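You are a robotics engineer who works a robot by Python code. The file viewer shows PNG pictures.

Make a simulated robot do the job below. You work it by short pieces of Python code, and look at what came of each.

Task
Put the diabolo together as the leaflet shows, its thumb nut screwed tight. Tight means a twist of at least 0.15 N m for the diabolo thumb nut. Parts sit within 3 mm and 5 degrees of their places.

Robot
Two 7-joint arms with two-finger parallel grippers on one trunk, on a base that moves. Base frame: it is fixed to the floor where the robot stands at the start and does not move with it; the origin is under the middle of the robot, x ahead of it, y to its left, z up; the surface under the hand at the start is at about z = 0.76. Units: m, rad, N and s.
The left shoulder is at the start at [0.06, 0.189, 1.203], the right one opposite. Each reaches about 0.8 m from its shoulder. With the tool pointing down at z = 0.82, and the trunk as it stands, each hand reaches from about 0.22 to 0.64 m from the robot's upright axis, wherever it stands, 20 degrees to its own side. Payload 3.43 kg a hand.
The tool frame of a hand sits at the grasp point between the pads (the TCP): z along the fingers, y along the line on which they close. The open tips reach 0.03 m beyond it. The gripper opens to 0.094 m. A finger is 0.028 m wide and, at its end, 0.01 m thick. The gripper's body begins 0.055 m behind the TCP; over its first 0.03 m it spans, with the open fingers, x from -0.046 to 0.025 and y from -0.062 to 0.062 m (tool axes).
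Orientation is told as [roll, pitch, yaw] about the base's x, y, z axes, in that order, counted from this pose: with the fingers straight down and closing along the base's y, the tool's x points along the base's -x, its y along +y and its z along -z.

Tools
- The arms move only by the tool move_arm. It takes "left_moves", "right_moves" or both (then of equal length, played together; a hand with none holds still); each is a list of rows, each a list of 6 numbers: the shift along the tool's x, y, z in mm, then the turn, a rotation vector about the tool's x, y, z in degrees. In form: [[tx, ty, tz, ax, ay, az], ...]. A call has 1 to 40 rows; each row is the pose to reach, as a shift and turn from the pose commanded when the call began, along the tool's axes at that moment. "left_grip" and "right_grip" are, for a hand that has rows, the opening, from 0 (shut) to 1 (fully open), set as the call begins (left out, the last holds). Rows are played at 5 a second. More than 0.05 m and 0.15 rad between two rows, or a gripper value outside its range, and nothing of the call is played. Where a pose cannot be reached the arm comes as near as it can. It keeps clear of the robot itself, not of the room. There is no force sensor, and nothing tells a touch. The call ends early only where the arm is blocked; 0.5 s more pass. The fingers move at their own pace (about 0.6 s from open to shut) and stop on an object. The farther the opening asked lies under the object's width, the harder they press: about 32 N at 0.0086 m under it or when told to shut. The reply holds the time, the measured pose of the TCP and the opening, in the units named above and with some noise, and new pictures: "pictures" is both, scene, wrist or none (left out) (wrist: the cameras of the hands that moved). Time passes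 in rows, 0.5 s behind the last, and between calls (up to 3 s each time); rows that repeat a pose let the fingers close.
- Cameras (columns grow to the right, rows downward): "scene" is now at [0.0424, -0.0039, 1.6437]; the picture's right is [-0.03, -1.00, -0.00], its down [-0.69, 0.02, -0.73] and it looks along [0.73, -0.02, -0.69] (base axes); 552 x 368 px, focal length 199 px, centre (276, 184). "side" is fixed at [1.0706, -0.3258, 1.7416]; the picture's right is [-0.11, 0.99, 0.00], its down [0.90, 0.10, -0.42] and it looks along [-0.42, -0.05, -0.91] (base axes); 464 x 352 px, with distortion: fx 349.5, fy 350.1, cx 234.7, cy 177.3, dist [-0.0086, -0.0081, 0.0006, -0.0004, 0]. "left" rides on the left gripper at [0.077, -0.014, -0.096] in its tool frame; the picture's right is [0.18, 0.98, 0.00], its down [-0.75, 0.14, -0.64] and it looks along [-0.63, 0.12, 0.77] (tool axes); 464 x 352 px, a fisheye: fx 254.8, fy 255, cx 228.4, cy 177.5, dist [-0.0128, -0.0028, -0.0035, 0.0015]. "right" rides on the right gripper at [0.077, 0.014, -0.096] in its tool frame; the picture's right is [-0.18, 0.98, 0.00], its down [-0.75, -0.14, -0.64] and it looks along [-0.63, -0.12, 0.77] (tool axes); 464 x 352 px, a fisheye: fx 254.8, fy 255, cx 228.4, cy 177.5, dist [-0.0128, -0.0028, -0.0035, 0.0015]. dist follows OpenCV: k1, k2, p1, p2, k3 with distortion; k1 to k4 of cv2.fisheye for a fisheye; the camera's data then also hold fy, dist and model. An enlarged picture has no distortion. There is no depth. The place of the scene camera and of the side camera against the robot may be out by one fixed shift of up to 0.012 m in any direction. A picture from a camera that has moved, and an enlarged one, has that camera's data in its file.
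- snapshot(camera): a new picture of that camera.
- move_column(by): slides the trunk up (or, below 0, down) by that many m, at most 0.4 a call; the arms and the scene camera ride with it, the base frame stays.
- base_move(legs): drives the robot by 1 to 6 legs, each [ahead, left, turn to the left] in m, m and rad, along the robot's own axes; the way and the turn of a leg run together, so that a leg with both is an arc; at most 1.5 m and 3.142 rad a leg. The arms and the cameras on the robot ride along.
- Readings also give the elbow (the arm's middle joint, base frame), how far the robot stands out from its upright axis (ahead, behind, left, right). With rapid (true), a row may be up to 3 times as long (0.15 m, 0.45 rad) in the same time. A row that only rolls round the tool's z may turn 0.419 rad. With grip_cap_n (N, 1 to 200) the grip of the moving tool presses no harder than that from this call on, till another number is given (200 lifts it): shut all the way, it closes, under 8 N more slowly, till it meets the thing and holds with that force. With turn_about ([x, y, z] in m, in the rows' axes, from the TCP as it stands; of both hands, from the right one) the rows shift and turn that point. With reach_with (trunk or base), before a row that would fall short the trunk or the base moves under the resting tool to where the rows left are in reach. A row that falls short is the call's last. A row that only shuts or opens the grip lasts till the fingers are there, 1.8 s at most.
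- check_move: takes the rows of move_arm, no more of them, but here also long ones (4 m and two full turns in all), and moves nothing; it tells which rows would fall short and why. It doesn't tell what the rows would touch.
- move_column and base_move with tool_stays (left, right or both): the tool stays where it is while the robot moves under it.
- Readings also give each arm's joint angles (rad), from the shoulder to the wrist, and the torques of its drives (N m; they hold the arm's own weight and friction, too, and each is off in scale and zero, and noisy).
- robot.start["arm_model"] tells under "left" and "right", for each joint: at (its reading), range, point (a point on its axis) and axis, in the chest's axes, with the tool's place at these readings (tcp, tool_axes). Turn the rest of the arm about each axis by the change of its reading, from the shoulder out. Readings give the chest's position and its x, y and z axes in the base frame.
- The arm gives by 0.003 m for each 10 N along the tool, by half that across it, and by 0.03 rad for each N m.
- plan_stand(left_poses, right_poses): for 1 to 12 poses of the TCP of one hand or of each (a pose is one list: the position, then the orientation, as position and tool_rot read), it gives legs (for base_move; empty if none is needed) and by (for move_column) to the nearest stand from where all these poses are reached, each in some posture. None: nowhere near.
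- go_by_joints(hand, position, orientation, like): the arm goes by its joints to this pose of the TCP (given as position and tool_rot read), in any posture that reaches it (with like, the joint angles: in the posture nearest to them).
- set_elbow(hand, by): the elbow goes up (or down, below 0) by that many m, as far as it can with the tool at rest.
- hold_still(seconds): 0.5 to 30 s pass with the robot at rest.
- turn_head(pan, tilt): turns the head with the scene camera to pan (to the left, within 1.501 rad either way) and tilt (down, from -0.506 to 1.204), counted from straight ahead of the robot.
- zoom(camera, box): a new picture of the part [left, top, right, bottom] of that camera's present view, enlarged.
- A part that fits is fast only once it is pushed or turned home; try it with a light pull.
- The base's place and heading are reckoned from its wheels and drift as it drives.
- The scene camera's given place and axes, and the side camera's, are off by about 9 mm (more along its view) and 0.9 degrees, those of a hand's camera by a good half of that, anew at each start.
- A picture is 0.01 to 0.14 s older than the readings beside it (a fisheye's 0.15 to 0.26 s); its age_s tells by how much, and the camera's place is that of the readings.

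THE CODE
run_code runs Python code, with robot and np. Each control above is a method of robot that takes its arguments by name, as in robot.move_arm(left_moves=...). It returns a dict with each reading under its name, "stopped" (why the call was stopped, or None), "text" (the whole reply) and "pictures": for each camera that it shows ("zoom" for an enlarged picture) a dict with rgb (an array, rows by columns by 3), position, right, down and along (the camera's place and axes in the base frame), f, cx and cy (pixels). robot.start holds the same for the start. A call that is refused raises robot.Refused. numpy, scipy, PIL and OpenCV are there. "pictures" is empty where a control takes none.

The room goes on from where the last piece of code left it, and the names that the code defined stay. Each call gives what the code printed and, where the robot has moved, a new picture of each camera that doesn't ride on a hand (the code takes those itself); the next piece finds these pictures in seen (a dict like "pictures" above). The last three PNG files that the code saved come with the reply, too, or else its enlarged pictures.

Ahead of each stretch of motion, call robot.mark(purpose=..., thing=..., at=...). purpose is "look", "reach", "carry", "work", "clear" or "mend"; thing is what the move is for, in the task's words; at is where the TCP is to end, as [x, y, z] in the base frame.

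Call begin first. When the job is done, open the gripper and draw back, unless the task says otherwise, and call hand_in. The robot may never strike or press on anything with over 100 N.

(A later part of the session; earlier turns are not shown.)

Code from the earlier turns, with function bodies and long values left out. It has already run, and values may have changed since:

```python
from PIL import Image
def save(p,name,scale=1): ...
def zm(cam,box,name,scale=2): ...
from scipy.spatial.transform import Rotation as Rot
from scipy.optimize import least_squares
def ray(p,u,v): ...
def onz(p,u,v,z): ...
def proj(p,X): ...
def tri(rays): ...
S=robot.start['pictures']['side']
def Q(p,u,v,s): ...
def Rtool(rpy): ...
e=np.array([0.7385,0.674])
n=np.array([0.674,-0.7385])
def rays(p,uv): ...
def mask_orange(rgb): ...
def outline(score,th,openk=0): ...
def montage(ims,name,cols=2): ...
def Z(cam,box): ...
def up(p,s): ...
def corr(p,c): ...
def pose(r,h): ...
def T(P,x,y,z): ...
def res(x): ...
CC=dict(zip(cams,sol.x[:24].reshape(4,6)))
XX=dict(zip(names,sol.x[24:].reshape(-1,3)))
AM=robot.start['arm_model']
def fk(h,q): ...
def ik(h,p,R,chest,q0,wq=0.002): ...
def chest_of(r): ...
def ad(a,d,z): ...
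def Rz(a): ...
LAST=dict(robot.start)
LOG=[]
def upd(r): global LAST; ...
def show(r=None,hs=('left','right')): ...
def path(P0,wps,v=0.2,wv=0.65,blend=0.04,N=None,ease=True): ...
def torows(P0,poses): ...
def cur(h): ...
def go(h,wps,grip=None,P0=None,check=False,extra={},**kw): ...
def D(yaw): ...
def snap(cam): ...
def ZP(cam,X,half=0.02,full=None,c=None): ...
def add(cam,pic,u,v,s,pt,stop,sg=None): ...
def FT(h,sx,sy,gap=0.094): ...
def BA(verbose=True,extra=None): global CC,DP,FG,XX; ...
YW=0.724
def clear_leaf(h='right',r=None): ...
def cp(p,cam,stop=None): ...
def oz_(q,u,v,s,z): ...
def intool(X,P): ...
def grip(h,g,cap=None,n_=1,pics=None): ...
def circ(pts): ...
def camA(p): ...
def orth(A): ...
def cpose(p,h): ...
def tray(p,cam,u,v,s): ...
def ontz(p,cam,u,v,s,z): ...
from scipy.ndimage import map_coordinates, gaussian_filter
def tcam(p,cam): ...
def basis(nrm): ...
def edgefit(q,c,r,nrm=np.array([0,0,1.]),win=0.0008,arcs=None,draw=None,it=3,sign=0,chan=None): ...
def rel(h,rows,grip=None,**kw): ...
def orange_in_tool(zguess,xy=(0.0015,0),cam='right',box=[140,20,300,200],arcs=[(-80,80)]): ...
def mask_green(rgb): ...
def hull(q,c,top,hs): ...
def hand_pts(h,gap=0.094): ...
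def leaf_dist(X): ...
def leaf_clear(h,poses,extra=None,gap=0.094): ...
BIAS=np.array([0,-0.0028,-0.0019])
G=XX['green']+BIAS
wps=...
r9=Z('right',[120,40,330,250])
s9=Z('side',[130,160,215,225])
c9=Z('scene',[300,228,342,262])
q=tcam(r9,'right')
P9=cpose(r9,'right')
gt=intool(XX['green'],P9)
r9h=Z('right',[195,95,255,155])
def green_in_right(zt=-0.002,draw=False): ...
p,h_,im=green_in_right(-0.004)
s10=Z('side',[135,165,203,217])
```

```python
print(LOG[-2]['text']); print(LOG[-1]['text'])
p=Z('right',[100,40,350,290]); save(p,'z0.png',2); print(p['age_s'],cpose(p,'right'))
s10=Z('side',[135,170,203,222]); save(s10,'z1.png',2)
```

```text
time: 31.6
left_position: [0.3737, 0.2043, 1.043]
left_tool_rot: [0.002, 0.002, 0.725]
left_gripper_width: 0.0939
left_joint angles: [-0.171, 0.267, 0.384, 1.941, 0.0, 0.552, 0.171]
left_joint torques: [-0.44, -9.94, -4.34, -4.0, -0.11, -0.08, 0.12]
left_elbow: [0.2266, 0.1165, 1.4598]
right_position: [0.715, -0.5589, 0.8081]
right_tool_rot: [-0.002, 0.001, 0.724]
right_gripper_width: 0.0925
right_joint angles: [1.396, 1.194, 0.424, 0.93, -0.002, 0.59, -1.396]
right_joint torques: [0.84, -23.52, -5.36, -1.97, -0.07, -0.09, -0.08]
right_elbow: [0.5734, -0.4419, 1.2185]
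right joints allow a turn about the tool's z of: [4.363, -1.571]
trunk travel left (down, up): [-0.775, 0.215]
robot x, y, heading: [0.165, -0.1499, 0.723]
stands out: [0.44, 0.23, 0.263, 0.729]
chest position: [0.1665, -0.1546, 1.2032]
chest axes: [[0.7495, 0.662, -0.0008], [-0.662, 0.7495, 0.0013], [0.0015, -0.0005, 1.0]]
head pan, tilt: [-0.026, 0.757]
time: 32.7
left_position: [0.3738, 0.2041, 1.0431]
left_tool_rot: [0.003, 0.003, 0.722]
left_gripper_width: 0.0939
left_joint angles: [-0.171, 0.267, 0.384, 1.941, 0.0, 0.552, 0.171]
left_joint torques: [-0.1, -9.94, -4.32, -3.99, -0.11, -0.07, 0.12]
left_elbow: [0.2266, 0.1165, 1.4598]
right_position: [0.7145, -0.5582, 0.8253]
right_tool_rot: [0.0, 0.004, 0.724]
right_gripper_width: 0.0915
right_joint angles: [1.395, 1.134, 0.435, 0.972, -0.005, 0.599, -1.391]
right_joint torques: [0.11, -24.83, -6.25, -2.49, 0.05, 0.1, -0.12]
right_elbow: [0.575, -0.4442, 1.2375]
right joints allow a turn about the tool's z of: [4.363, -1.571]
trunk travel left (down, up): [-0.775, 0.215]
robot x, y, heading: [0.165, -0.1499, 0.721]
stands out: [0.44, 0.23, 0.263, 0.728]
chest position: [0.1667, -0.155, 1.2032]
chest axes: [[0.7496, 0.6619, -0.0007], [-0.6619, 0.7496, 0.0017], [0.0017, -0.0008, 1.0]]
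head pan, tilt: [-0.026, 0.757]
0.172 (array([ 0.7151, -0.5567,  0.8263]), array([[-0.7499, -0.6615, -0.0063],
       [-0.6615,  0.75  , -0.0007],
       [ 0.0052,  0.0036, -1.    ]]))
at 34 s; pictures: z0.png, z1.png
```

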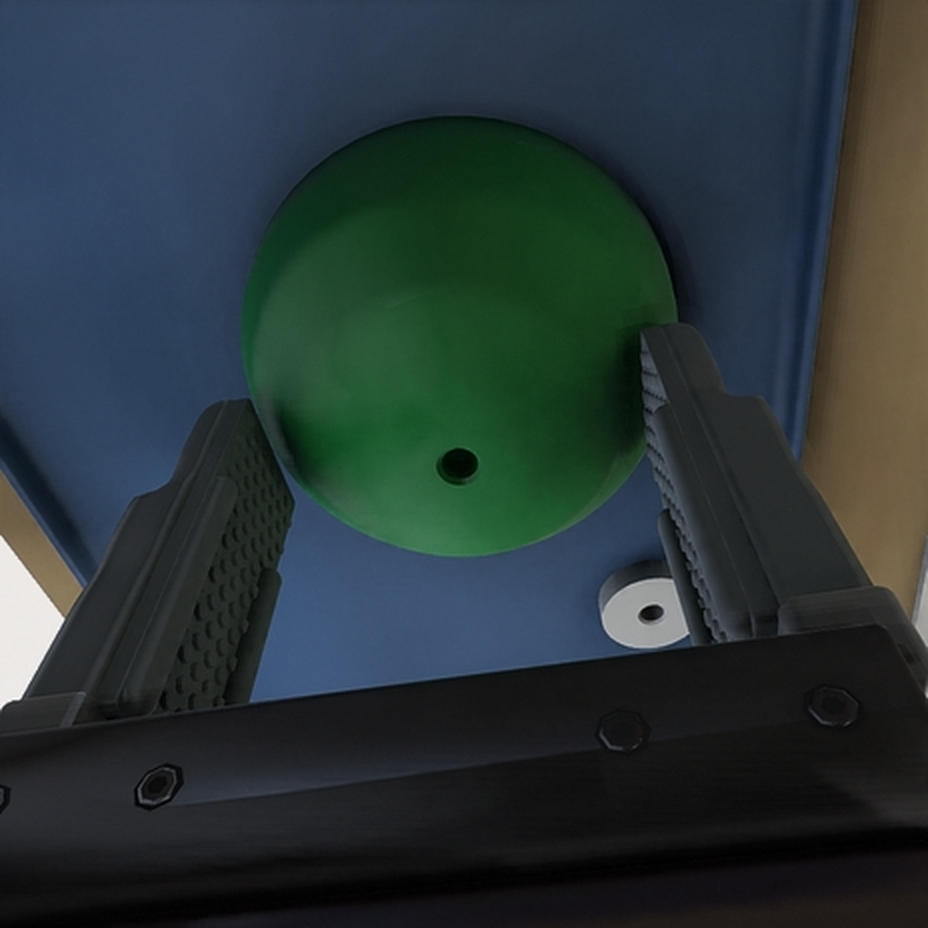

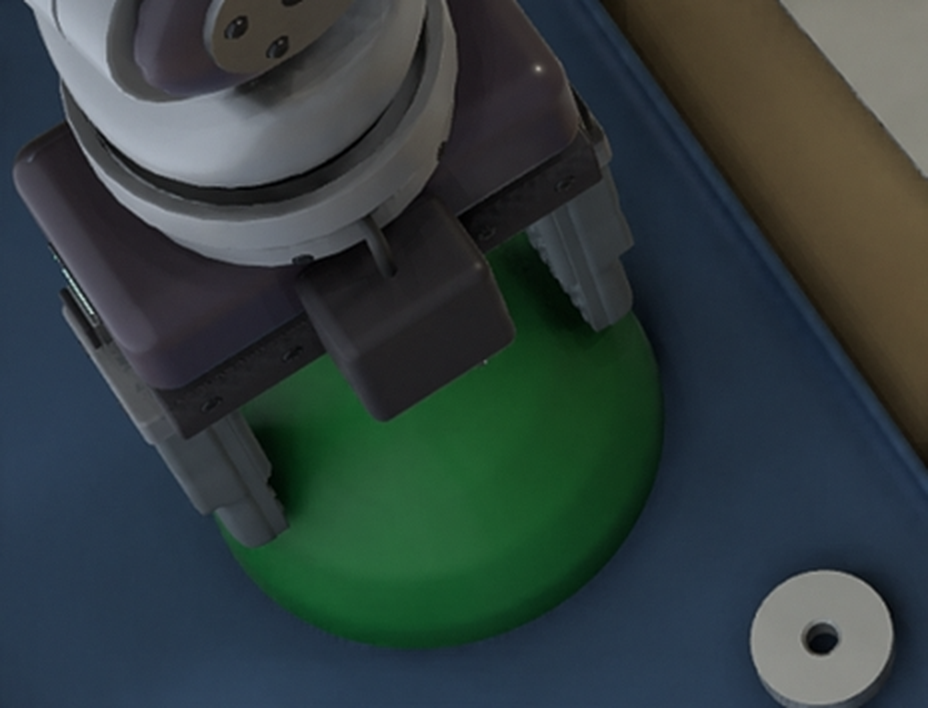

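```python
for r in LOG[-5:]: print(r['time'],r['right_position'],r['right_gripper_width'],r['right_joint angles'],r['right_joint torques'])
q=tcam(p,'right')
f1=edgefit(q,np.array([0.0,0.001,0.0615]),0.05,win=0.004,arcs=[(-65,65)],chan=mask_green); print(f1[:4])
print('hole',onz(q,457/2,465/2,0.0135))
print('fingers',onz(q,249/2,400/2,0.029),onz(q,640/2,330/2,0.029))
print('fingers at the fall',onz(q,214/2,405/2,0.029),onz(q,682/2,325/2,0.029),'open',onz(q,206/2,406/2,0.029),onz(q,689/2,322/2,0.029))
a_=Z('right',[130,110,200,200]); b_=Z('right',[255,90,325,180]); montage([up(a_,1.5),up(b_,1.5)],'z0.png')
```

```text
28.7 [0.7174, -0.5592, 0.8511] 0.0938 [1.396, 1.063, 0.438, 1.016, 0.0, 0.621, -1.396] [0.27, -25.58, -6.04, -2.25, 0.03, -0.11, -0.08]
30.3 [0.7145, -0.5585, 0.8082] 0.0938 [1.396, 1.185, 0.429, 0.939, 0.0, 0.585, -1.398] [0.29, -25.68, -5.9, -2.32, 0.03, -0.09, -0.11]
30.7 [0.7162, -0.559, 0.8075] 0.0939 [1.398, 1.196, 0.424, 0.93, 0.0, 0.586, -1.398] [0.45, -24.24, -6.2, -2.63, 0.04, -0.1, -0.11]
31.6 [0.715, -0.5589, 0.8081] 0.0925 [1.396, 1.194, 0.424, 0.93, -0.002, 0.59, -1.396] [0.84, -23.52, -5.36, -1.97, -0.07, -0.09, -0.08]
32.7 [0.7145, -0.5582, 0.8253] 0.0915 [1.395, 1.134, 0.435, 0.972, -0.005, 0.599, -1.391] [0.11, -24.83, -6.25, -2.49, 0.05, 0.1, -0.12]
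(array([-0.0004,  0.0014,  0.0615]), np.float64(0.05008713537202765), 0.00012515793127149902, 63)
hole [0.0012 0.0013 0.0135]
fingers [ 0.0136 -0.0386  0.029 ] [0.0142 0.0386 0.029 ]
fingers at the fall [ 0.0138 -0.0459  0.029 ] [0.0138 0.0463 0.029 ] open [ 0.0139 -0.0476  0.029 ] [0.0141 0.0476 0.029 ]
at 34 s; pictures: z0.png
```

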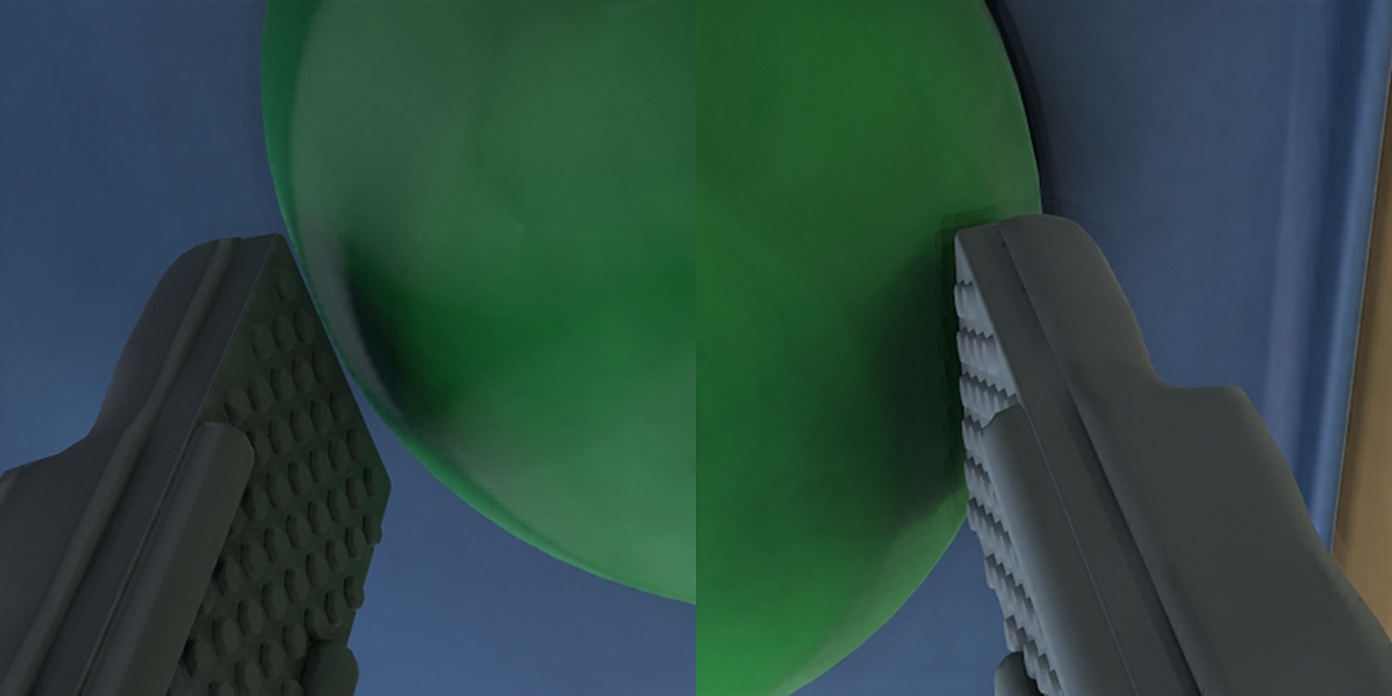

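```python
robot.mark(purpose='mend',thing='green cup',at=[0.715,-0.558,0.806])
rel('right',[[0,0,0,0,0,0],[0.3,0.8,2,0,0,0],[0.5,1.3,9,0,0,0],[0.5,1.3,16,0,0,0],[0.5,1.3,20,0,0,0]],grip=1.0,grip_cap_n=200); show(hs=['right'])
def gfit(z=0.044):
    p=Z('right',[100,40,350,290]); q=tcam(p,'right')
    c,r,rms,n_,_=edgefit(q,np.array([0.0,0,z]),0.05,win=0.004,arcs=[(-65,65)],chan=mask_green)
    c2=q['position']+(c-q['position'])*0.0501/r
    f2=edgefit(q,np.array([c2[0]+0.001,c2[1],c2[2]-0.048]),0.0043,win=0.0015)
    print('   rim',c2,round(rms,5),n_,'hole',f2[0],round(f2[1],5),f2[3]); return p
gfit()
grip('right',0.0,cap=4); show(hs=['right']); gfit()
rel('right',[[0,0,-4,0,0,0],[0,0,-9,0,0,0]]); show(hs=['right']); p=gfit()
for k in range(2):
    upd(robot.hold_still(seconds=1.0)); print(LAST['time'],LAST['right_gripper_width']); p=gfit()
save(p,'z0.png',2)
```

```text
t 35.3 stopped None base [0.165, -0.1499, 0.721] chest z 1.2033
  right [ 0.715  -0.5572  0.8067] ad [0.1525 0.8934] rot [-0.002, 0.006, 0.724] w 0.0941 
     q [1.395, 1.194, 0.428, 0.935, -0.01, 0.583, -1.386] tq [0.04, -23.17, -5.34, -2.04, 0.08, -0.02, -0.09]
   rim [-0.0008 -0.0005  0.0441] 0.00014 60 hole [ 0.0004 -0.0007 -0.0039] 0.00415 131
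t 36.1 stopped None base [0.165, -0.1499, 0.721] chest z 1.2032
  right [ 0.7148 -0.5571  0.8066] ad [0.1524 0.8932] rot [-0.002, 0.003, 0.724] w 0.0939 
     q [1.396, 1.194, 0.428, 0.935, -0.002, 0.583, -1.395] tq [0.02, -22.32, -5.27, -2.11, 0.12, 0.15, -0.11]
   rim [-0.0002  0.0003  0.0417] 0.00013 59 hole [ 0.001   0.0001 -0.0063] 0.00412 123
t 37.0 stopped None base [0.165, -0.1499, 0.721] chest z 1.2032
  right [ 0.714  -0.5567  0.8141] ad [0.1521 0.8924] rot [0.001, 0.001, 0.724] w 0.0939 
     q [1.398, 1.162, 0.436, 0.958, 0.0, 0.583, -1.396] tq [0.5, -25.24, -6.2, -2.36, 0.11, 0.11, -0.12]
   rim [-0.0001  0.0004  0.0423] 0.00014 61 hole [ 0.0005  0.     -0.0057] 0.00415 128
38.0 0.0939
   rim [-0.0001  0.0004  0.0423] 0.00017 60 hole [ 0.0005  0.0001 -0.0057] 0.00415 125
39.0 0.0939
   rim [-0.0001  0.0004  0.0424] 0.00015 61 hole [ 0.0004  0.     -0.0056] 0.00415 124
at 39 s; pictures: scene, side, z0.png
```

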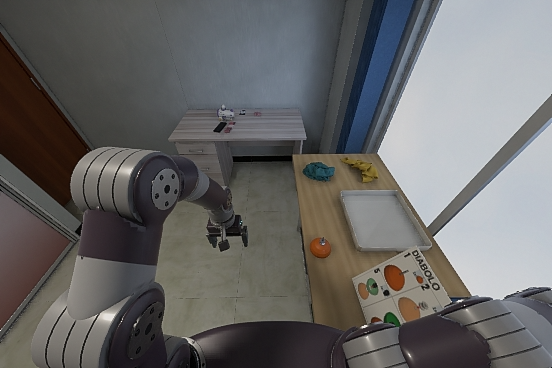

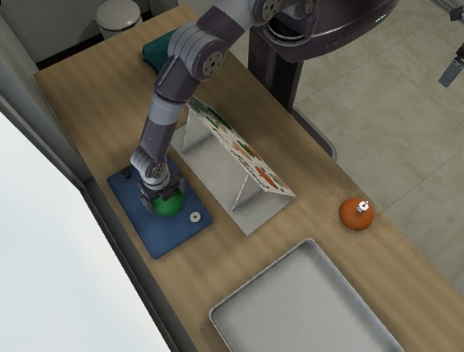

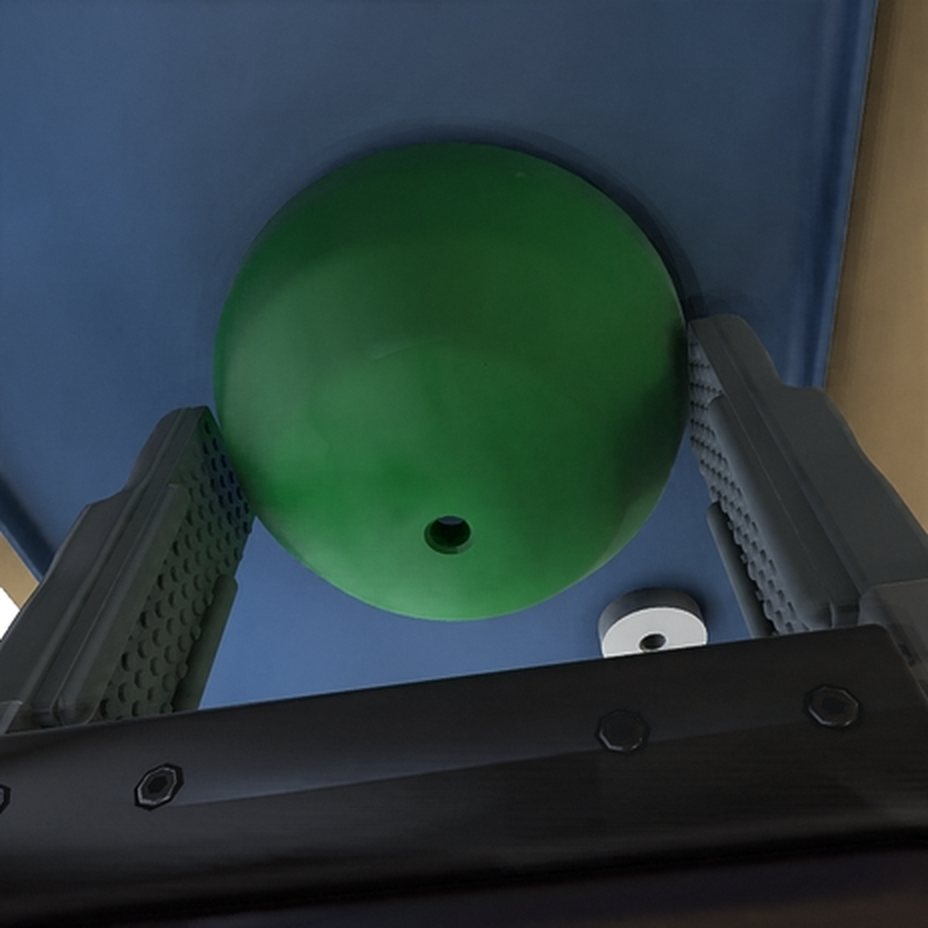

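```python
def Rx(a): return Rot.from_euler('x',a).as_matrix()
def Ry(a): return Rot.from_euler('y',a).as_matrix()
rad=np.radians
def RR(dyaw,phi): return Rz(YW+rad(dyaw))@Rx(-rad(phi))@np.diag([-1.,1,-1])
def pinch(Cc,wv,rho,lean=14.,depth=0.018,back=0.0):
    """left tool pose that pinches the rim: Cc rim centre, wv axis out of the opening, rho towards the pinch; cup at tool +y"""
    rho=rho-wv*(rho@wv); rho/=np.linalg.norm(rho); L=rad(lean)
    z=-np.sin(L)*rho-np.cos(L)*wv; y=-np.cos(L)*rho+np.sin(L)*wv; x=np.cross(y,z)
    mid=Cc+0.0453*rho-0.010*wv; tipc=mid+z*(depth-0.010)/np.cos(L)
    return tipc-(0.03+back)*z,np.array([x,y,z]).T
RH=RR(160,100); CH=ad(0.50,0.36,1.06); u_=RH[:,2]; pRH=CH-0.0423*u_
print('u',u_@np.r_[e,0],u_@np.r_[-n,0],u_[2],'x',RH[:,0])
PLH=pinch(CH,u_,-RH[:,0]); PLpre=pinch(CH,u_,-RH[:,0],back=0.05)
pr=cur('right'); pl=cur('left'); ch=chest_of(LAST)
wR=[(pr[0]+[0,0,0.21],D(YW)),(ad(0.19,0.86,1.135),RR(10,6)),(ad(0.40,0.73,1.15),RR(45,45)),(ad(0.575,0.52,1.11),RR(90,80)),(pRH,RH)]
psR=path(pr,wR,v=0.19,wv=0.6,blend=0.05); print(len(psR))
def RL(yaw,pitch,roll=0): return Rz(YW+rad(yaw))@Ry(-rad(pitch))@Rz(rad(roll))@np.diag([-1.,1,-1])
wL=[(ad(0.50,0.12,1.07),RL(-12,52)),(ad(0.50,0.20,1.08),RL(-45,70)),PLpre]
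psL=path(pl,wL,v=0.19,wv=0.6,blend=0.05); print(len(psL))
def sim(h,ps,q0,pr_=True):
    q=np.array(q0); out=[]
    for p,R in ps:
        q,er=ik(h,p,R,ch,q); out.append(np.r_[q,er])
    out=np.array(out)
    if pr_: print(np.round(out[::2],2))
    return out
oR_=sim('right',psR,LAST['right_joint angles']); oL_=sim('left',psL,LAST['left_joint angles'])
cup=np.array([[0.05*np.cos(t),0.05*np.sin(t),0.0423] for t in np.linspace(0,6.28,16)])
print(leaf_clear('right',psR,cup))
print([round(leaf_dist(np.linspace(*(fk('right',q[:7])[2]@ch[1].T+ch[0])[[3,5]],12)),3) for q in oR_])
N=len(psR); psL2=[pl]*max(0,N-len(psL)-2)+psL; psL2=psL2+[psL[-1]]*(N-len(psL2))
from scipy.spatial.distance import cdist
print([round(cdist(a[0]+np.r_[cup,hand_pts('right')]@a[1].T,b[0]+hand_pts('left',0.02)@b[1].T).min(),3) for a,b in zip(psR,psL2)])
if N<=40: print(robot.check_move(right_moves=torows(pr,psR),left_moves=torows(pl,psL2))['text'])
```

```text
u 0.3513118298205958 0.9198341500751548 0.17364817766693028 x [0.9305 0.3662 0.    ]
38
23
[[ 1.39  1.14  0.43  0.97 -0.    0.6  -1.39  0.  ]
 [ 1.39  0.95  0.44  1.09 -0.    0.65 -1.39  0.  ]
 [ 1.39  0.78  0.42  1.18 -0.    0.76 -1.39  0.  ]
 [ 1.38  0.62  0.39  1.26 -0.    0.86 -1.41  0.  ]
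 [ 1.32  0.44  0.37  1.36 -0.01  0.89 -1.44  0.  ]
 [ 1.23  0.26  0.4   1.5   0.01  0.77 -1.49  0.  ]
 [ 1.1   0.1   0.48  1.67  0.05  0.52 -1.54  0.  ]
 [ 0.95 -0.01  0.55  1.78  0.06  0.26 -1.56  0.  ]
 [ 0.79 -0.17  0.8   1.73 -0.19  0.06 -1.34  0.  ]
 [ 0.67 -0.15  0.8   1.83 -0.1  -0.21 -1.45  0.  ]
 [ 0.56 -0.13  0.88  1.85 -0.22 -0.48 -1.37  0.  ]
 [ 0.45 -0.06  0.97  1.78 -0.26 -0.73 -1.39  0.  ]
 [ 0.36  0.06  1.03  1.66 -0.32 -0.94 -1.42  0.  ]
 [ 0.35  0.17  1.07  1.57 -0.51 -1.12 -1.39  0.  ]
 [ 0.43  0.25  1.08  1.52 -0.8  -1.27 -1.32  0.  ]
 [ 0.48  0.36  1.08  1.44 -1.05 -1.41 -1.28  0.  ]
 [ 0.5   0.48  1.06  1.33 -1.27 -1.54 -1.26  0.  ]
 [ 0.49  0.61  1.03  1.21 -1.46 -1.66 -1.24  0.  ]
 [ 0.46  0.73  0.99  1.1  -1.6  -1.76 -1.24  0.  ]]
[[-0.17  0.27  0.39  1.94 -0.01  0.52  0.17  0.  ]
 [-0.18  0.19  0.43  2.   -0.05  0.28  0.17  0.  ]
 [-0.18 -0.    0.72  1.91 -0.24  0.04  0.32  0.  ]
 [-0.17 -0.02  0.78  1.95 -0.03 -0.27  0.04  0.  ]
 [-0.15 -0.01  0.87  1.94 -0.16 -0.56  0.08  0.  ]
 [-0.11  0.04  0.9   1.91 -0.43 -0.77  0.16  0.  ]
 [-0.08  0.11  0.92  1.85 -0.67 -0.94  0.19  0.  ]
 [-0.05  0.21  0.9   1.77 -0.91 -1.07  0.22  0.  ]
 [-0.03  0.32  0.86  1.67 -1.17 -1.16  0.28  0.  ]
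 [-0.03  0.44  0.81  1.55 -1.39 -1.26  0.34  0.  ]
 [-0.07  0.57  0.74  1.41 -1.58 -1.37  0.39  0.  ]
 [-0.09  0.64  0.71  1.34 -1.65 -1.42  0.42  0.  ]]
[0.126 0.112 0.096 0.093 0.093 0.095 0.097 0.093 0.093 0.095 0.092 0.083
 0.075 0.068 0.063 0.06  0.057 0.057 0.065 0.086 0.113 0.107 0.104 0.112
 0.121 0.127 0.131 0.13  0.131 0.135 0.141 0.15  0.16  0.167 0.175 0.184
 0.189 0.189]
[np.float64(0.125), np.float64(0.142), np.float64(0.165), np.float64(0.188), np.float64(0.214), np.float64(0.239), np.float64(0.264), np.float64(0.286), np.float64(0.306), np.float64(0.318), np.float64(0.319), np.float64(0.312), np.float64(0.305), np.float64(0.299), np.float64(0.295), np.float64(0.291), np.float64(0.287), np.float64(0.282), np.float64(0.277), np.float64(0.27), np.float64(0.263), np.float64(0.257), np.float64(0.251), np.float64(0.246), np.float64(0.241), np.float64(0.234), np.float64(0.222), np.float64(0.207), np.float64(0.192), np.float64(0.177), np.float64(0.163), np.float64(0.15), np.float64(0.138), np.float64(0.128), np.float64(0.121), np.float64(0.117), np.float64(0.117), np.float64(0.118)]
[np.float64(0.699), np.float64(0.692), np.float64(0.686), np.float64(0.682), np.float64(0.679), np.float64(0.677), np.float64(0.669), np.float64(0.656), np.float64(0.64), np.float64(0.621), np.float64(0.596), np.float64(0.568), np.float64(0.541), np.float64(0.515), np.float64(0.491), np.float64(0.469), np.float64(0.45), np.float64(0.431), np.float64(0.412), np.float64(0.393), np.float64(0.372), np.float64(0.349), np.float64(0.325), np.float64(0.303), np.float64(0.281), np.float64(0.261), np.float64(0.238), np.float64(0.216), np.float64(0.19), np.float64(0.166), np.float64(0.141), np.float64(0.115), np.float64(0.089), np.float64(0.066), np.float64(0.046), np.float64(0.036), np.float64(0.033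), np.float64(0.033)]
every row is in reach
at 39 s; pictures: scene, side
```

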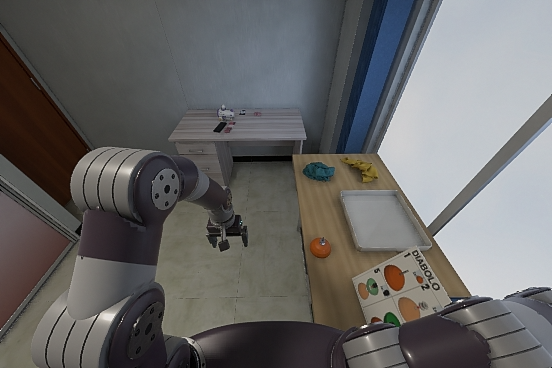

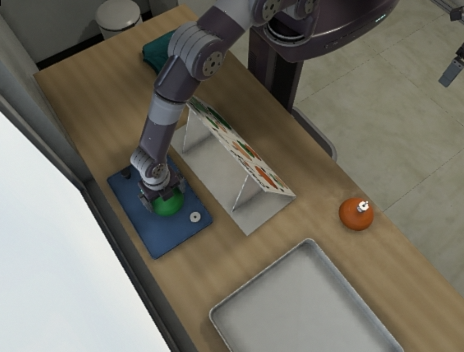

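```python
def shoulder(h): ch=chest_of(LAST); return ch[0]+ch[1]@np.array(AM[h]['point'][1])
def inplane(h,ps,lo=55,hi=80):
    s=shoulder(h); out=[]
    for p,R in ps:
        z=R[:,2]; phi=np.degrees(np.arccos(-z[2])); w=np.clip((hi-phi)/(hi-lo),0,1)*np.clip(phi/10,0,1)
        v=p-s; nn=np.array([-v[1],v[0],0]); nn/=np.linalg.norm(nn)
        z2=z-nn*(z@nn)*w; z2/=np.linalg.norm(z2); ax=np.cross(z,z2)
        out.append((p,Rot.from_rotvec(ax).as_matrix()@R))
    return out
def steps(P0,ps):
    Q_=[P0]+ps; return max(np.linalg.norm(a[0]-b[0]) for a,b in zip(Q_,Q_[1:])),max(Rot.from_matrix(a[1].T@b[1]).magnitude() for a,b in zip(Q_,Q_[1:]))
psR=inplane('right',path(pr,wR,v=0.19,wv=0.6,blend=0.05,N=40)); 
psL=inplane('left',path(pl,wL,v=0.19,wv=0.6,blend=0.05,N=25),45,72)
print(steps(pr,psR),steps(pl,psL)); print(np.allclose(psL[-1][1],PLpre[1],atol=1e-3),np.allclose(psR[-1][1],RH,atol=1e-3))
o1=sim('right',psR,LAST['right_joint angles'],False); o2=sim('left',psL,LAST['left_joint angles'],False)
print(np.round(o1[12:26,4:6].T,2)); print(np.round(o2[2:14,4:6].T,2))
psL2=[pl]*13+psL+[psL[-1]]*2
rowsR=torows(pr,psR); rowsL=torows(pl,psL2)
t=robot.check_move(right_moves=rowsR,left_moves=rowsL)['text']; print(t)
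if t.startswith('every row') and max(steps(pr,psR)[1],steps(pl,psL)[1])<0.15:
    robot.mark(purpose='carry',thing='green cup',at=list(map(float,pRH)))
    upd(robot.move_arm(right_moves=rowsR,left_moves=rowsL,left_grip=0.26)); show()
    p=gfit(0.0425); l11=snap('left'); c11=Z('scene',[200,170,400,300])
    montage([up(p,1.5),up(l11,1.5)],'z0.png'); save(c11,'z1.png',2)
```

```text
(np.float64(0.035031528507352694), 0.12154972194915496) (np.float64(0.01340207720902874), 0.12976010464419452)
True True
[[-0.   -0.   -0.   -0.   -0.01 -0.02  0.01  0.    0.   -0.03 -0.07 -0.11
  -0.17 -0.23]
 [ 0.6   0.47  0.35  0.23  0.12  0.   -0.12 -0.24 -0.36 -0.49 -0.61 -0.72
  -0.83 -0.94]]
[[ 0.    0.01  0.02 -0.01 -0.   -0.   -0.01 -0.05 -0.12 -0.22 -0.34 -0.49]
 [ 0.3   0.17  0.04 -0.1  -0.25 -0.4  -0.54 -0.65 -0.74 -0.81 -0.89 -0.96]]
every row is in reach
t 48.1 stopped None base [0.165, -0.1499, 0.721] chest z 1.2055
  left [0.5294 0.1029 1.0726] ad [0.4603 0.2808] rot [0.263, -1.393, -1.213] w 0.0248 
     q [-0.089, 0.649, 0.667, 1.396, -1.651, -1.419, 0.386] tq [-0.32, -14.07, -5.2, -3.56, 0.74, -0.8, 0.06]
  right [0.6252 0.0334 1.0515] ad [0.4842 0.3967] rot [-1.744, -0.001, -2.766] w 0.0001 
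     q [0.456, 0.829, 0.794, 1.264, -1.632, -1.766, -1.314] tq [0.25, -20.56, -4.81, -1.27, 0.34, -1.68, -0.08]
   rim [-0.0021  0.0017  0.0463] 0.00025 14 hole [-0.0014 -0.0005 -0.0017] 0.00381 70
at 48 s; pictures: scene, side, z0.png, z1.png
```

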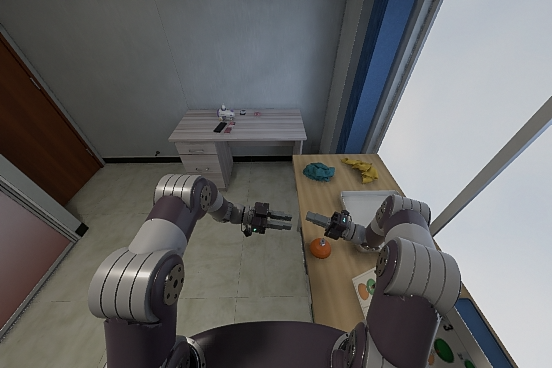

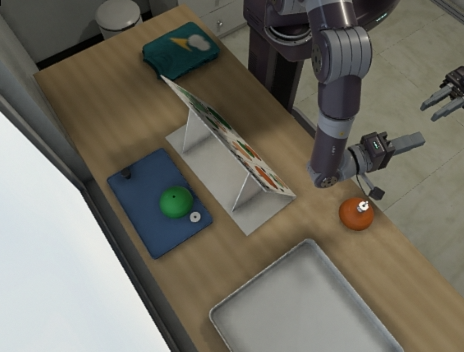

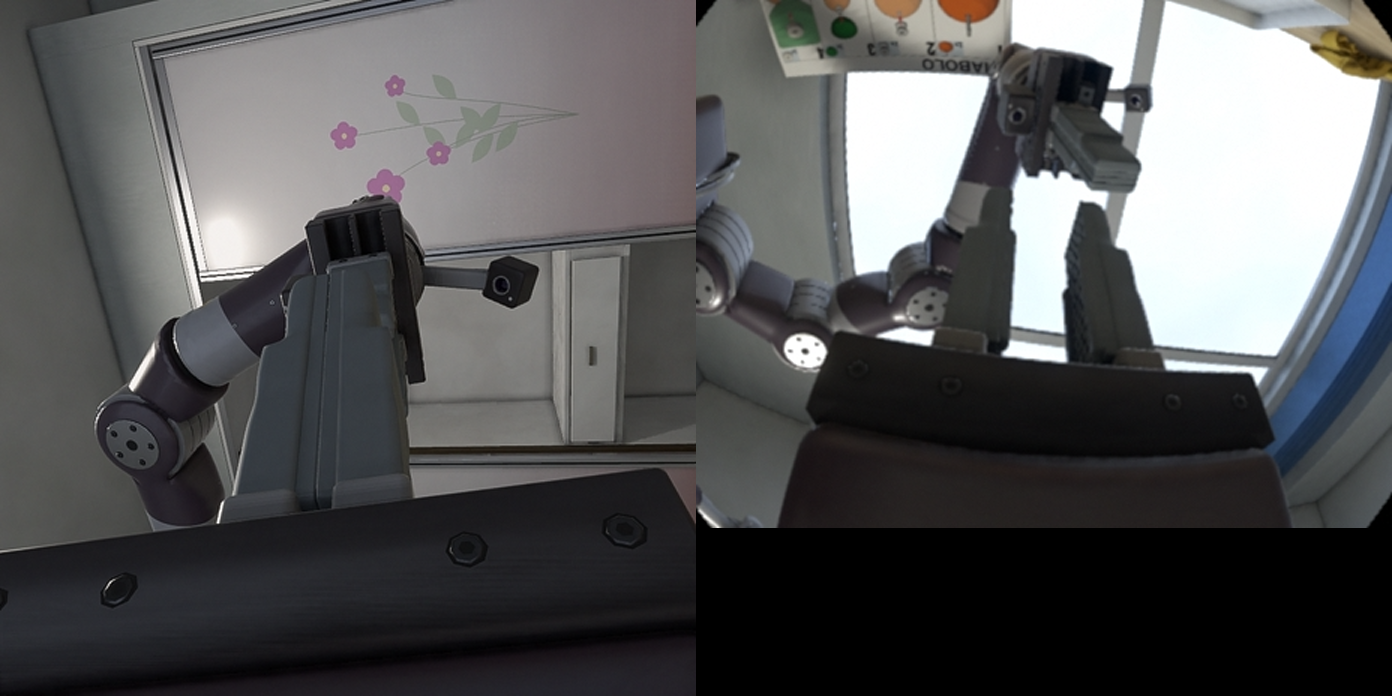

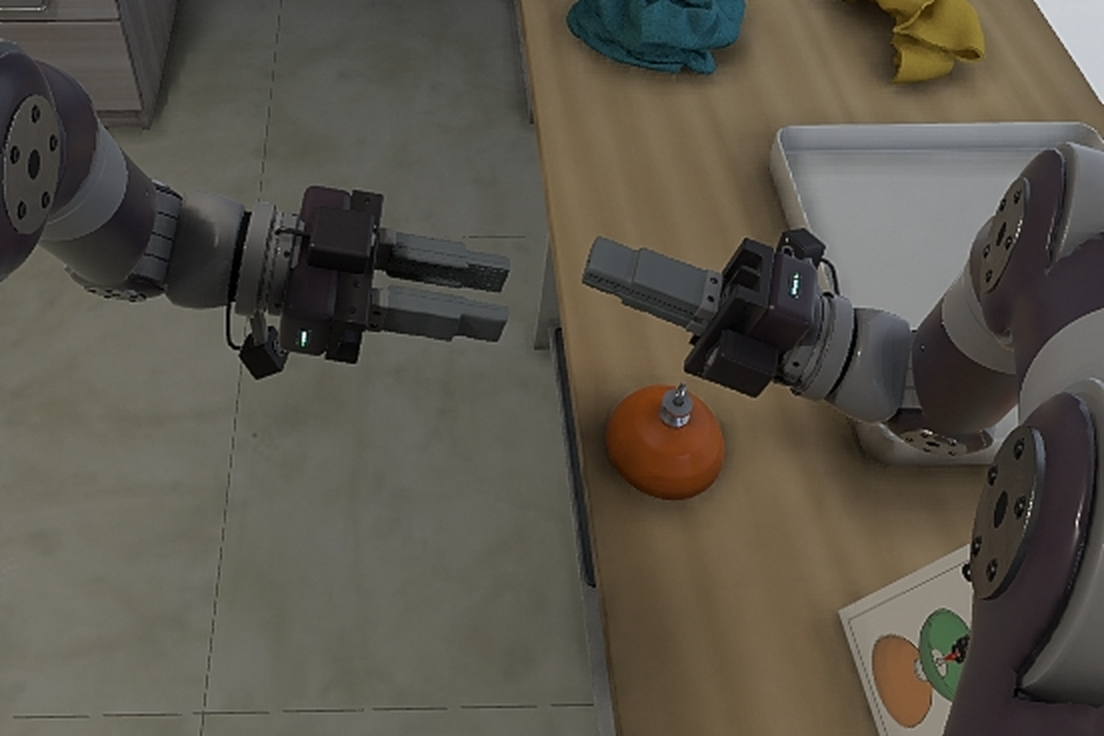

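```python
s12=Z('side',[105,145,220,260]); save(s12,'z0.png',2.5)
s12g=Z('side',[152,180,208,226]); save(s12g,'z1.png',2)
q=corr(s12g,CC['side'])
print(edgefit(q,XX['washer'],0.015,win=0.003)[:4],XX['washer'])
g0=onz(corr(S,CC['side']),175,196,XX['green'][2]); print(g0)
print(edgefit(q,g0,0.0043,win=0.003)[:4])
```

```text
(array([ 0.7566, -0.4645,  0.7731]), np.float64(0.01503975004270311), 6.938624231495409e-05, 168) [ 0.7568 -0.4648  0.7731]
[ 0.7143 -0.5247  0.8138]
(array([ 0.7162, -0.5272,  0.8138]), np.float64(0.0036279330270020745), 0.00014095738677451957, 167)
at 48 s; pictures: z0.png, z1.png
```

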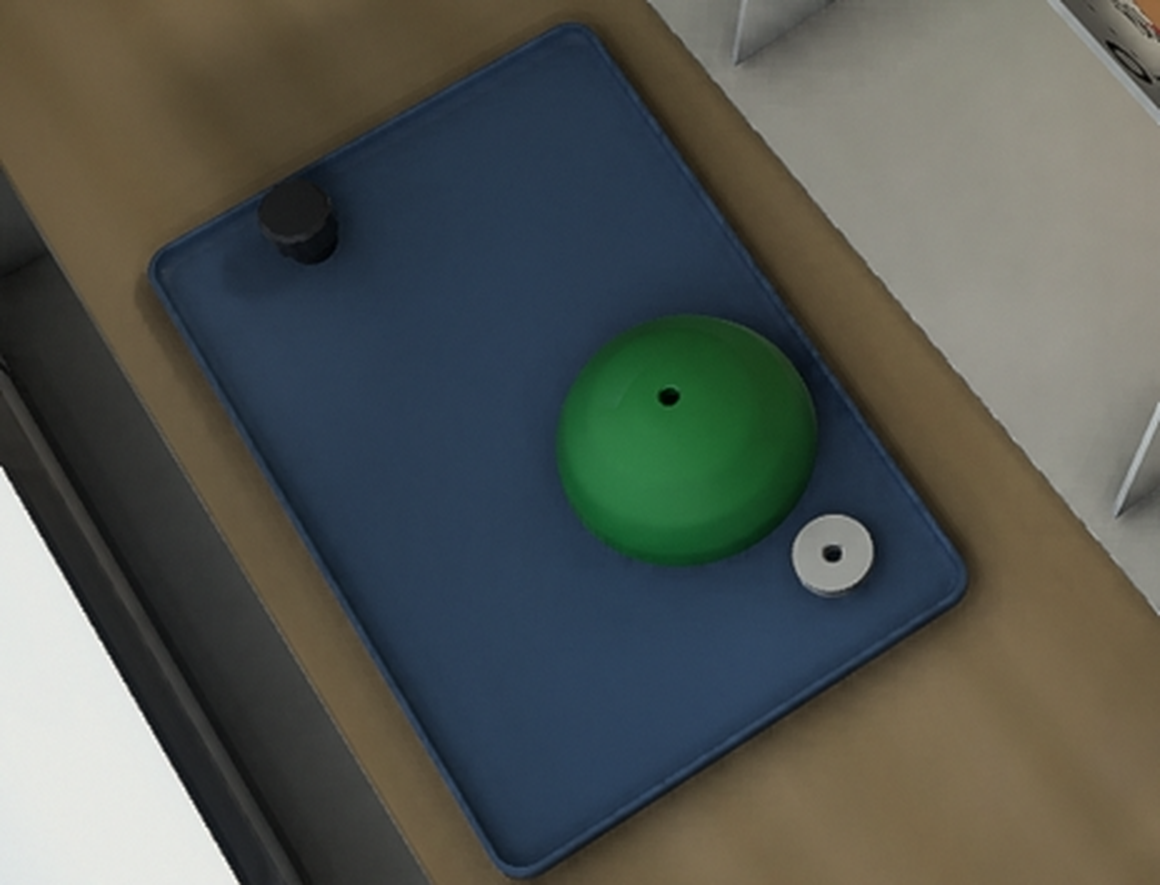

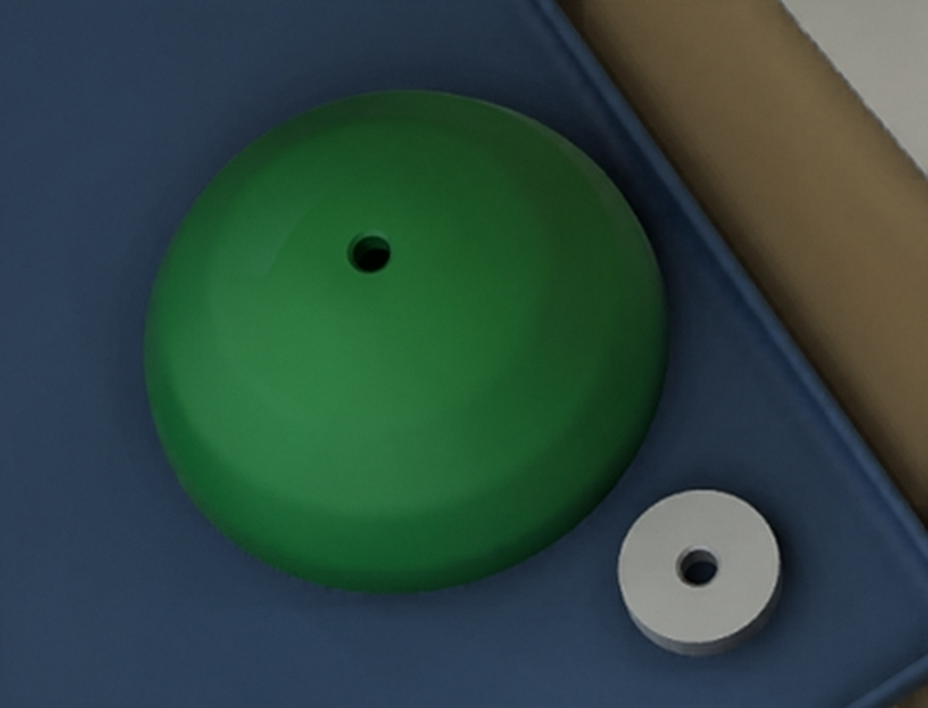

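```python
XX['green']=np.array([0.7162,-0.5272,0.8138]); n3=np.r_[n,0]; e3=np.r_[e,0]
RG=RR(0,-8.5)
tipc_rel=0.0023*n3+np.array([0,0,0.013])   # finger-tip midpoint from the rim centre
rimc=XX['green']-[0,0,0.048]+BIAS
pG=rimc+tipc_rel-0.03*RG[:,2]
pr=cur('right')
wps=[(ad(0.575,0.52,1.10),RR(90,80)),(ad(0.40,0.72,1.14),RR(45,45)),(ad(0.205,0.85,1.115),RR(10,8)),(ad(0.176,0.885,1.02),RR(0,0)),(pG-0.10*RG[:,2],RG),(pG-0.04*RG[:,2],RG)]
ps=path(pr,wps,v=0.22,wv=0.68,blend=0.04); print(len(ps))
k=[i for i,(p,R) in enumerate(ps) if R[2,2]>-0.99][-1]
i0=int(np.argmin([R[2,2] for p,R in ps])); ps=inplane('right',ps[:i0])+ps[i0:]
print(steps(pr,ps)); print(leaf_clear('right',ps)); ch=chest_of(LAST)
o1=sim('right',ps,LAST['right_joint angles'],False); print(np.round(o1[:,4:6].T,2), o1[:,7].max())
t=robot.check_move(right_moves=torows(pr,ps))['text']; print(t)
if t.startswith('every row') and steps(pr,ps)[1]<0.15 and leaf_clear('right',ps).min()>0.035:
    robot.mark(purpose='mend',thing='green cup',at=list(map(float,pG)))
    upd(robot.move_arm(right_moves=torows(pr,ps),right_grip=1.0,grip_cap_n=200)); show(hs=['right']); print(clear_leaf())
    p=Z('right',[100,20,350,270]); save(p,'z0.png',2)
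```

```text
32
(np.float64(0.04306030891209045), 0.14798121423929067)
[0.19  0.183 0.172 0.163 0.152 0.141 0.133 0.128 0.127 0.127 0.121 0.114
 0.102 0.104 0.111 0.079 0.056 0.048 0.048 0.048 0.051 0.057 0.066 0.076
 0.079 0.086 0.09  0.093 0.106 0.111 0.118 0.121]
[[-1.6  -1.53 -1.44 -1.33 -1.2  -1.07 -0.92 -0.77 -0.6  -0.43 -0.29 -0.19
  -0.12 -0.07 -0.02 -0.   -0.   -0.01  0.    0.01  0.    0.    0.    0.
  -0.01 -0.01  0.    0.02  0.03  0.04  0.04  0.04]
 [-1.75 -1.71 -1.65 -1.59 -1.53 -1.47 -1.41 -1.35 -1.27 -1.19 -1.1  -1.
  -0.87 -0.74 -0.59 -0.44 -0.29 -0.14 -0.    0.13  0.27  0.42  0.56  0.7
   0.77  0.8   0.82  0.85  0.88  0.88  0.85  0.83]] 0.00010947286013402981
every row is in reach
t 54.9 stopped None base [0.165, -0.1499, 0.721] chest z 1.2064
  right [ 0.726  -0.5403  0.8459] ad [0.172  0.8883] rot [0.145, 0.001, 0.723] w 0.094 
     q [1.367, 1.23, 0.271, 0.946, 0.04, 0.838, -1.396] tq [0.09, -26.59, -6.17, -2.33, -0.01, 0.13, -0.07]
0.1460692241108507
at 55 s; pictures: scene, side, z0.png
```

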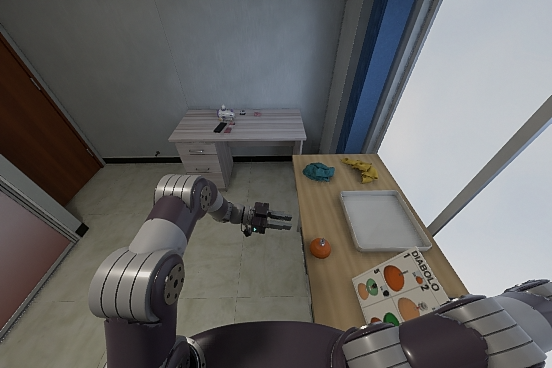

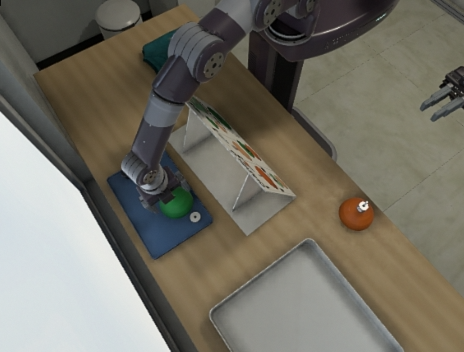

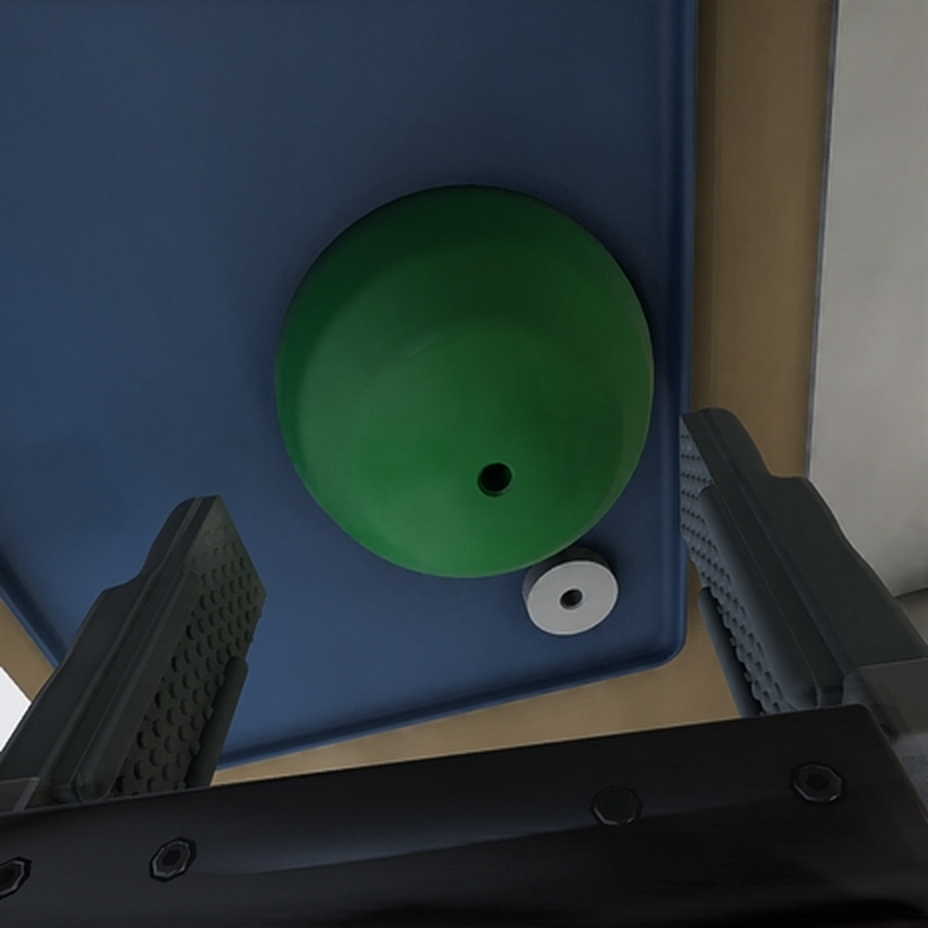

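```python
PD=np.array([0,0.004,0.013,0.023,0.0387,0.048]); PRr=np.array([0.011,0.022,0.0345,0.0432,0.0491,0.050])
def sil_res(o,d,top,ax,PD=PD,PRr=PRr):
    s=np.unique(np.r_[np.linspace(PD[0],PD[-1],49),PD]); r=np.interp(s,PD,PRr)
    t=((top-o)@ax+s[None,:])/(d@ax)[:,None]; X=o+d[:,None,:]*t[...,None]-(top+s[:,None]*ax)[None]
    return (np.linalg.norm(X,axis=2)-r).min(1)
def green_edges(p,th=0.0):
    c=outline(mask_green(p['rgb']),th,9); return c[::6]
def axis_of(a): return Rot.from_rotvec([a[0],a[1],0]).apply([0,0,1.])
def hole_px(q,c,ax):
    f=edgefit(q,c,0.0042,nrm=ax,win=0.0012); return f
def cupfit(p,top0,ax0,fixax=False,cam='right',hole=None):
    q=tcam(p,cam); c=green_edges(p); o,d=rays(q,c); a0=np.array([-np.arcsin(ax0[1]),np.arcsin(ax0[0])])
    def f(x):
        r=[sil_res(o,d,x[:3],axis_of(x[3:]))/0.0002,(x[3:]-a0)/(0.001 if fixax else 0.2)]
        if hole is not None: r.append(np.cross(x[:3]-hole[0],hole[1])/0.00005)
        return np.concatenate(r)
    s=least_squares(f,np.r_[top0,a0],loss='soft_l1',x_scale=[1e-3]*3+[1e-2]*2)
    return s.x[:3],axis_of(s.x[3:]),np.median(np.abs(s.fun))*0.2
P13=cpose(p,'right'); ax13=P13[1].T@[0,0,-1.]; p13=p
# profile from level cups
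data=[]
for pic,uv in [(r9,(460/2,468/2)),(p13,(494/2,480/2))]:
    P=cpose(pic,'right'); q=tcam(pic,'right'); ax=P[1].T@[0,0,-1.]; z0=0.0388 if pic is r9 else intool(XX['green'],P)[2]
    f=hole_px(q,onz(q,*uv,z0),ax); o,d=rays(q,green_edges(pic)); hd=f[0]-o; data.append((o,d,hd/np.linalg.norm(hd),ax,np.linalg.norm(hd))); print(f[:4])
def fp(x):
    pr_=PRr.copy(); pr_[1:5]=x[2:6]; pd=PD.copy(); pd[5]=x[6]; pd[3]=x[7]; pd[4]=x[8]
    return np.concatenate([sil_res(o,d,o+hd*x[i],ax,pd,pr_)/0.0002 for i,(o,d,hd,ax,_) in enumerate(data)]+[(x[2:6]-PRr[1:5])/0.001,(x[6:]-PD[[5,3,4]])/0.0007])
s=least_squares(fp,np.r_[data[0][4],data[1][4],PRr[1:5],PD[[5,3,4]]],loss='soft_l1',x_scale=1e-3); print(s.x,np.median(np.abs(s.fun))*0.2)
for i,(o,d,hd,ax,_) in enumerate(data): print('top in tool',o+hd*s.x[i],ax)
PRr[1:5]=s.x[2:6]; PD[[5,3,4]]=s.x[6:]
want_top=RG.T@(np.array([0,0,0.048])-tipc_rel)+[0,0,0.03]; print('wanted top in tool',want_top,'by the fit of cameras',intool(XX['green'],P13))
```

```text
(array([0.001 , 0.002 , 0.0388]), np.float64(0.004018633794609057), 7.986049671172493e-05, 109)
(array([0.0035, 0.0095, 0.0344]), np.float64(0.003843295372988714), 9.707070437606392e-05, 138)
[0.1671 0.045  0.0293 0.0309 0.0386 0.0491 0.0488 0.0279 0.0504] 3.2857279858920507
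top in tool [-0.0003  0.0017  0.0411] [0.0008 0.0022 1.    ]
top in tool [ 0.0604  0.0171 -0.0638] [-0.0005 -0.1466  0.9892]
wanted top in tool [ 0.      0.0074 -0.0043] by the fit of cameras [0.0012 0.0102 0.0344]
at 55 s; pictures: none, as the robot has not moved
```

```python
PD[:]=[0,0.004,0.013,0.023,0.0387,0.048]; PRr[:]=[0.011,0.022,0.0345,0.0432,0.0491,0.050]
def gscore(rgb):
    x=rgb.astype(float); return (x[...,1]-np.maximum(x[...,0],x[...,2]))/(x[...,1]+6)
def green_edges(p,th=0.1):
    sc=gscore(p['rgb']); c=outline(sc,th,9)
    cs=np.stack([gaussian_filter(c[:,k],12,mode='wrap') for k in (0,1)],1); t=np.roll(cs,-4,0)-np.roll(cs,4,0); nn=np.c_[t[:,1],-t[:,0]]; nn/=np.linalg.norm(nn,axis=1)[:,None]
    cs=cs[::8];nn=nn[::8]; g=gaussian_filter(sc,0.8); s=np.linspace(-2.5,2.5,41)
    uv=cs[:,None]+s[None,:,None]*nn[:,None]; pr=map_coordinates(g,[uv[...,1]-.5,uv[...,0]-.5],order=3,mode='nearest')
    i=np.argmax(gaussian_filter(np.abs(np.gradient(pr,axis=1)),(0,2)),1); out=cs+s[i][:,None]*nn
    H,W=sc.shape; return out[(out.min(1)>3)&(out[:,0]<W-3)&(out[:,1]<H-3)]
data=[]
for pic,uv in [(r9,(460/2,468/2)),(p13,(494/2,480/2))]:
    P=cpose(pic,'right'); q=tcam(pic,'right'); ax=P[1].T@[0,0,-1.]; z0=0.0388 if pic is r9 else intool(XX['green'],P)[2]
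    o,d=rays(q,green_edges(pic)); hd=ray(q,*uv)[1]; data.append((o,d,hd,ax,np.linalg.norm(onz(q,*uv,z0)-o)))
s=least_squares(fp,np.r_[data[0][4],data[1][4],PRr[1:5],PD[[5,3,4]]],loss='soft_l1',x_scale=1e-3); print(s.x,np.median(np.abs(s.fun))*0.2)
for i,(o,d,hd,ax,_) in enumerate(data): print('top in tool',o+hd*s.x[i],ax)
PRr[1:5]=s.x[2:6]; PD[[5,3,4]]=s.x[6:]
print(cupfit(p13,intool(XX['green'],P13),ax13,True), cupfit(p13,intool(XX['green'],P13),ax13,False,hole=(data[1][0],data[1][2])))
hh=Z('right',[205,125,265,185]); save(hh,'z0.png',2)
```

```text
[0.1673 0.1631 0.022  0.0345 0.0428 0.049  0.0465 0.022  0.0371] 0.170987422942942
top in tool [-0.0003  0.0016  0.0413] [0.0008 0.0022 1.    ]
top in tool [0.0014 0.009  0.0382] [-0.0005 -0.1466  0.9892]
(array([0.0015, 0.0094, 0.0381]), array([-0.0002, -0.1466,  0.9892]), np.float64(0.07679348148858373)) (array([0.0015, 0.009 , 0.0381]), array([-0.0005, -0.1388,  0.9903]), np.float64(0.07384631102768519))
at 55 s; pictures: z0.png
```

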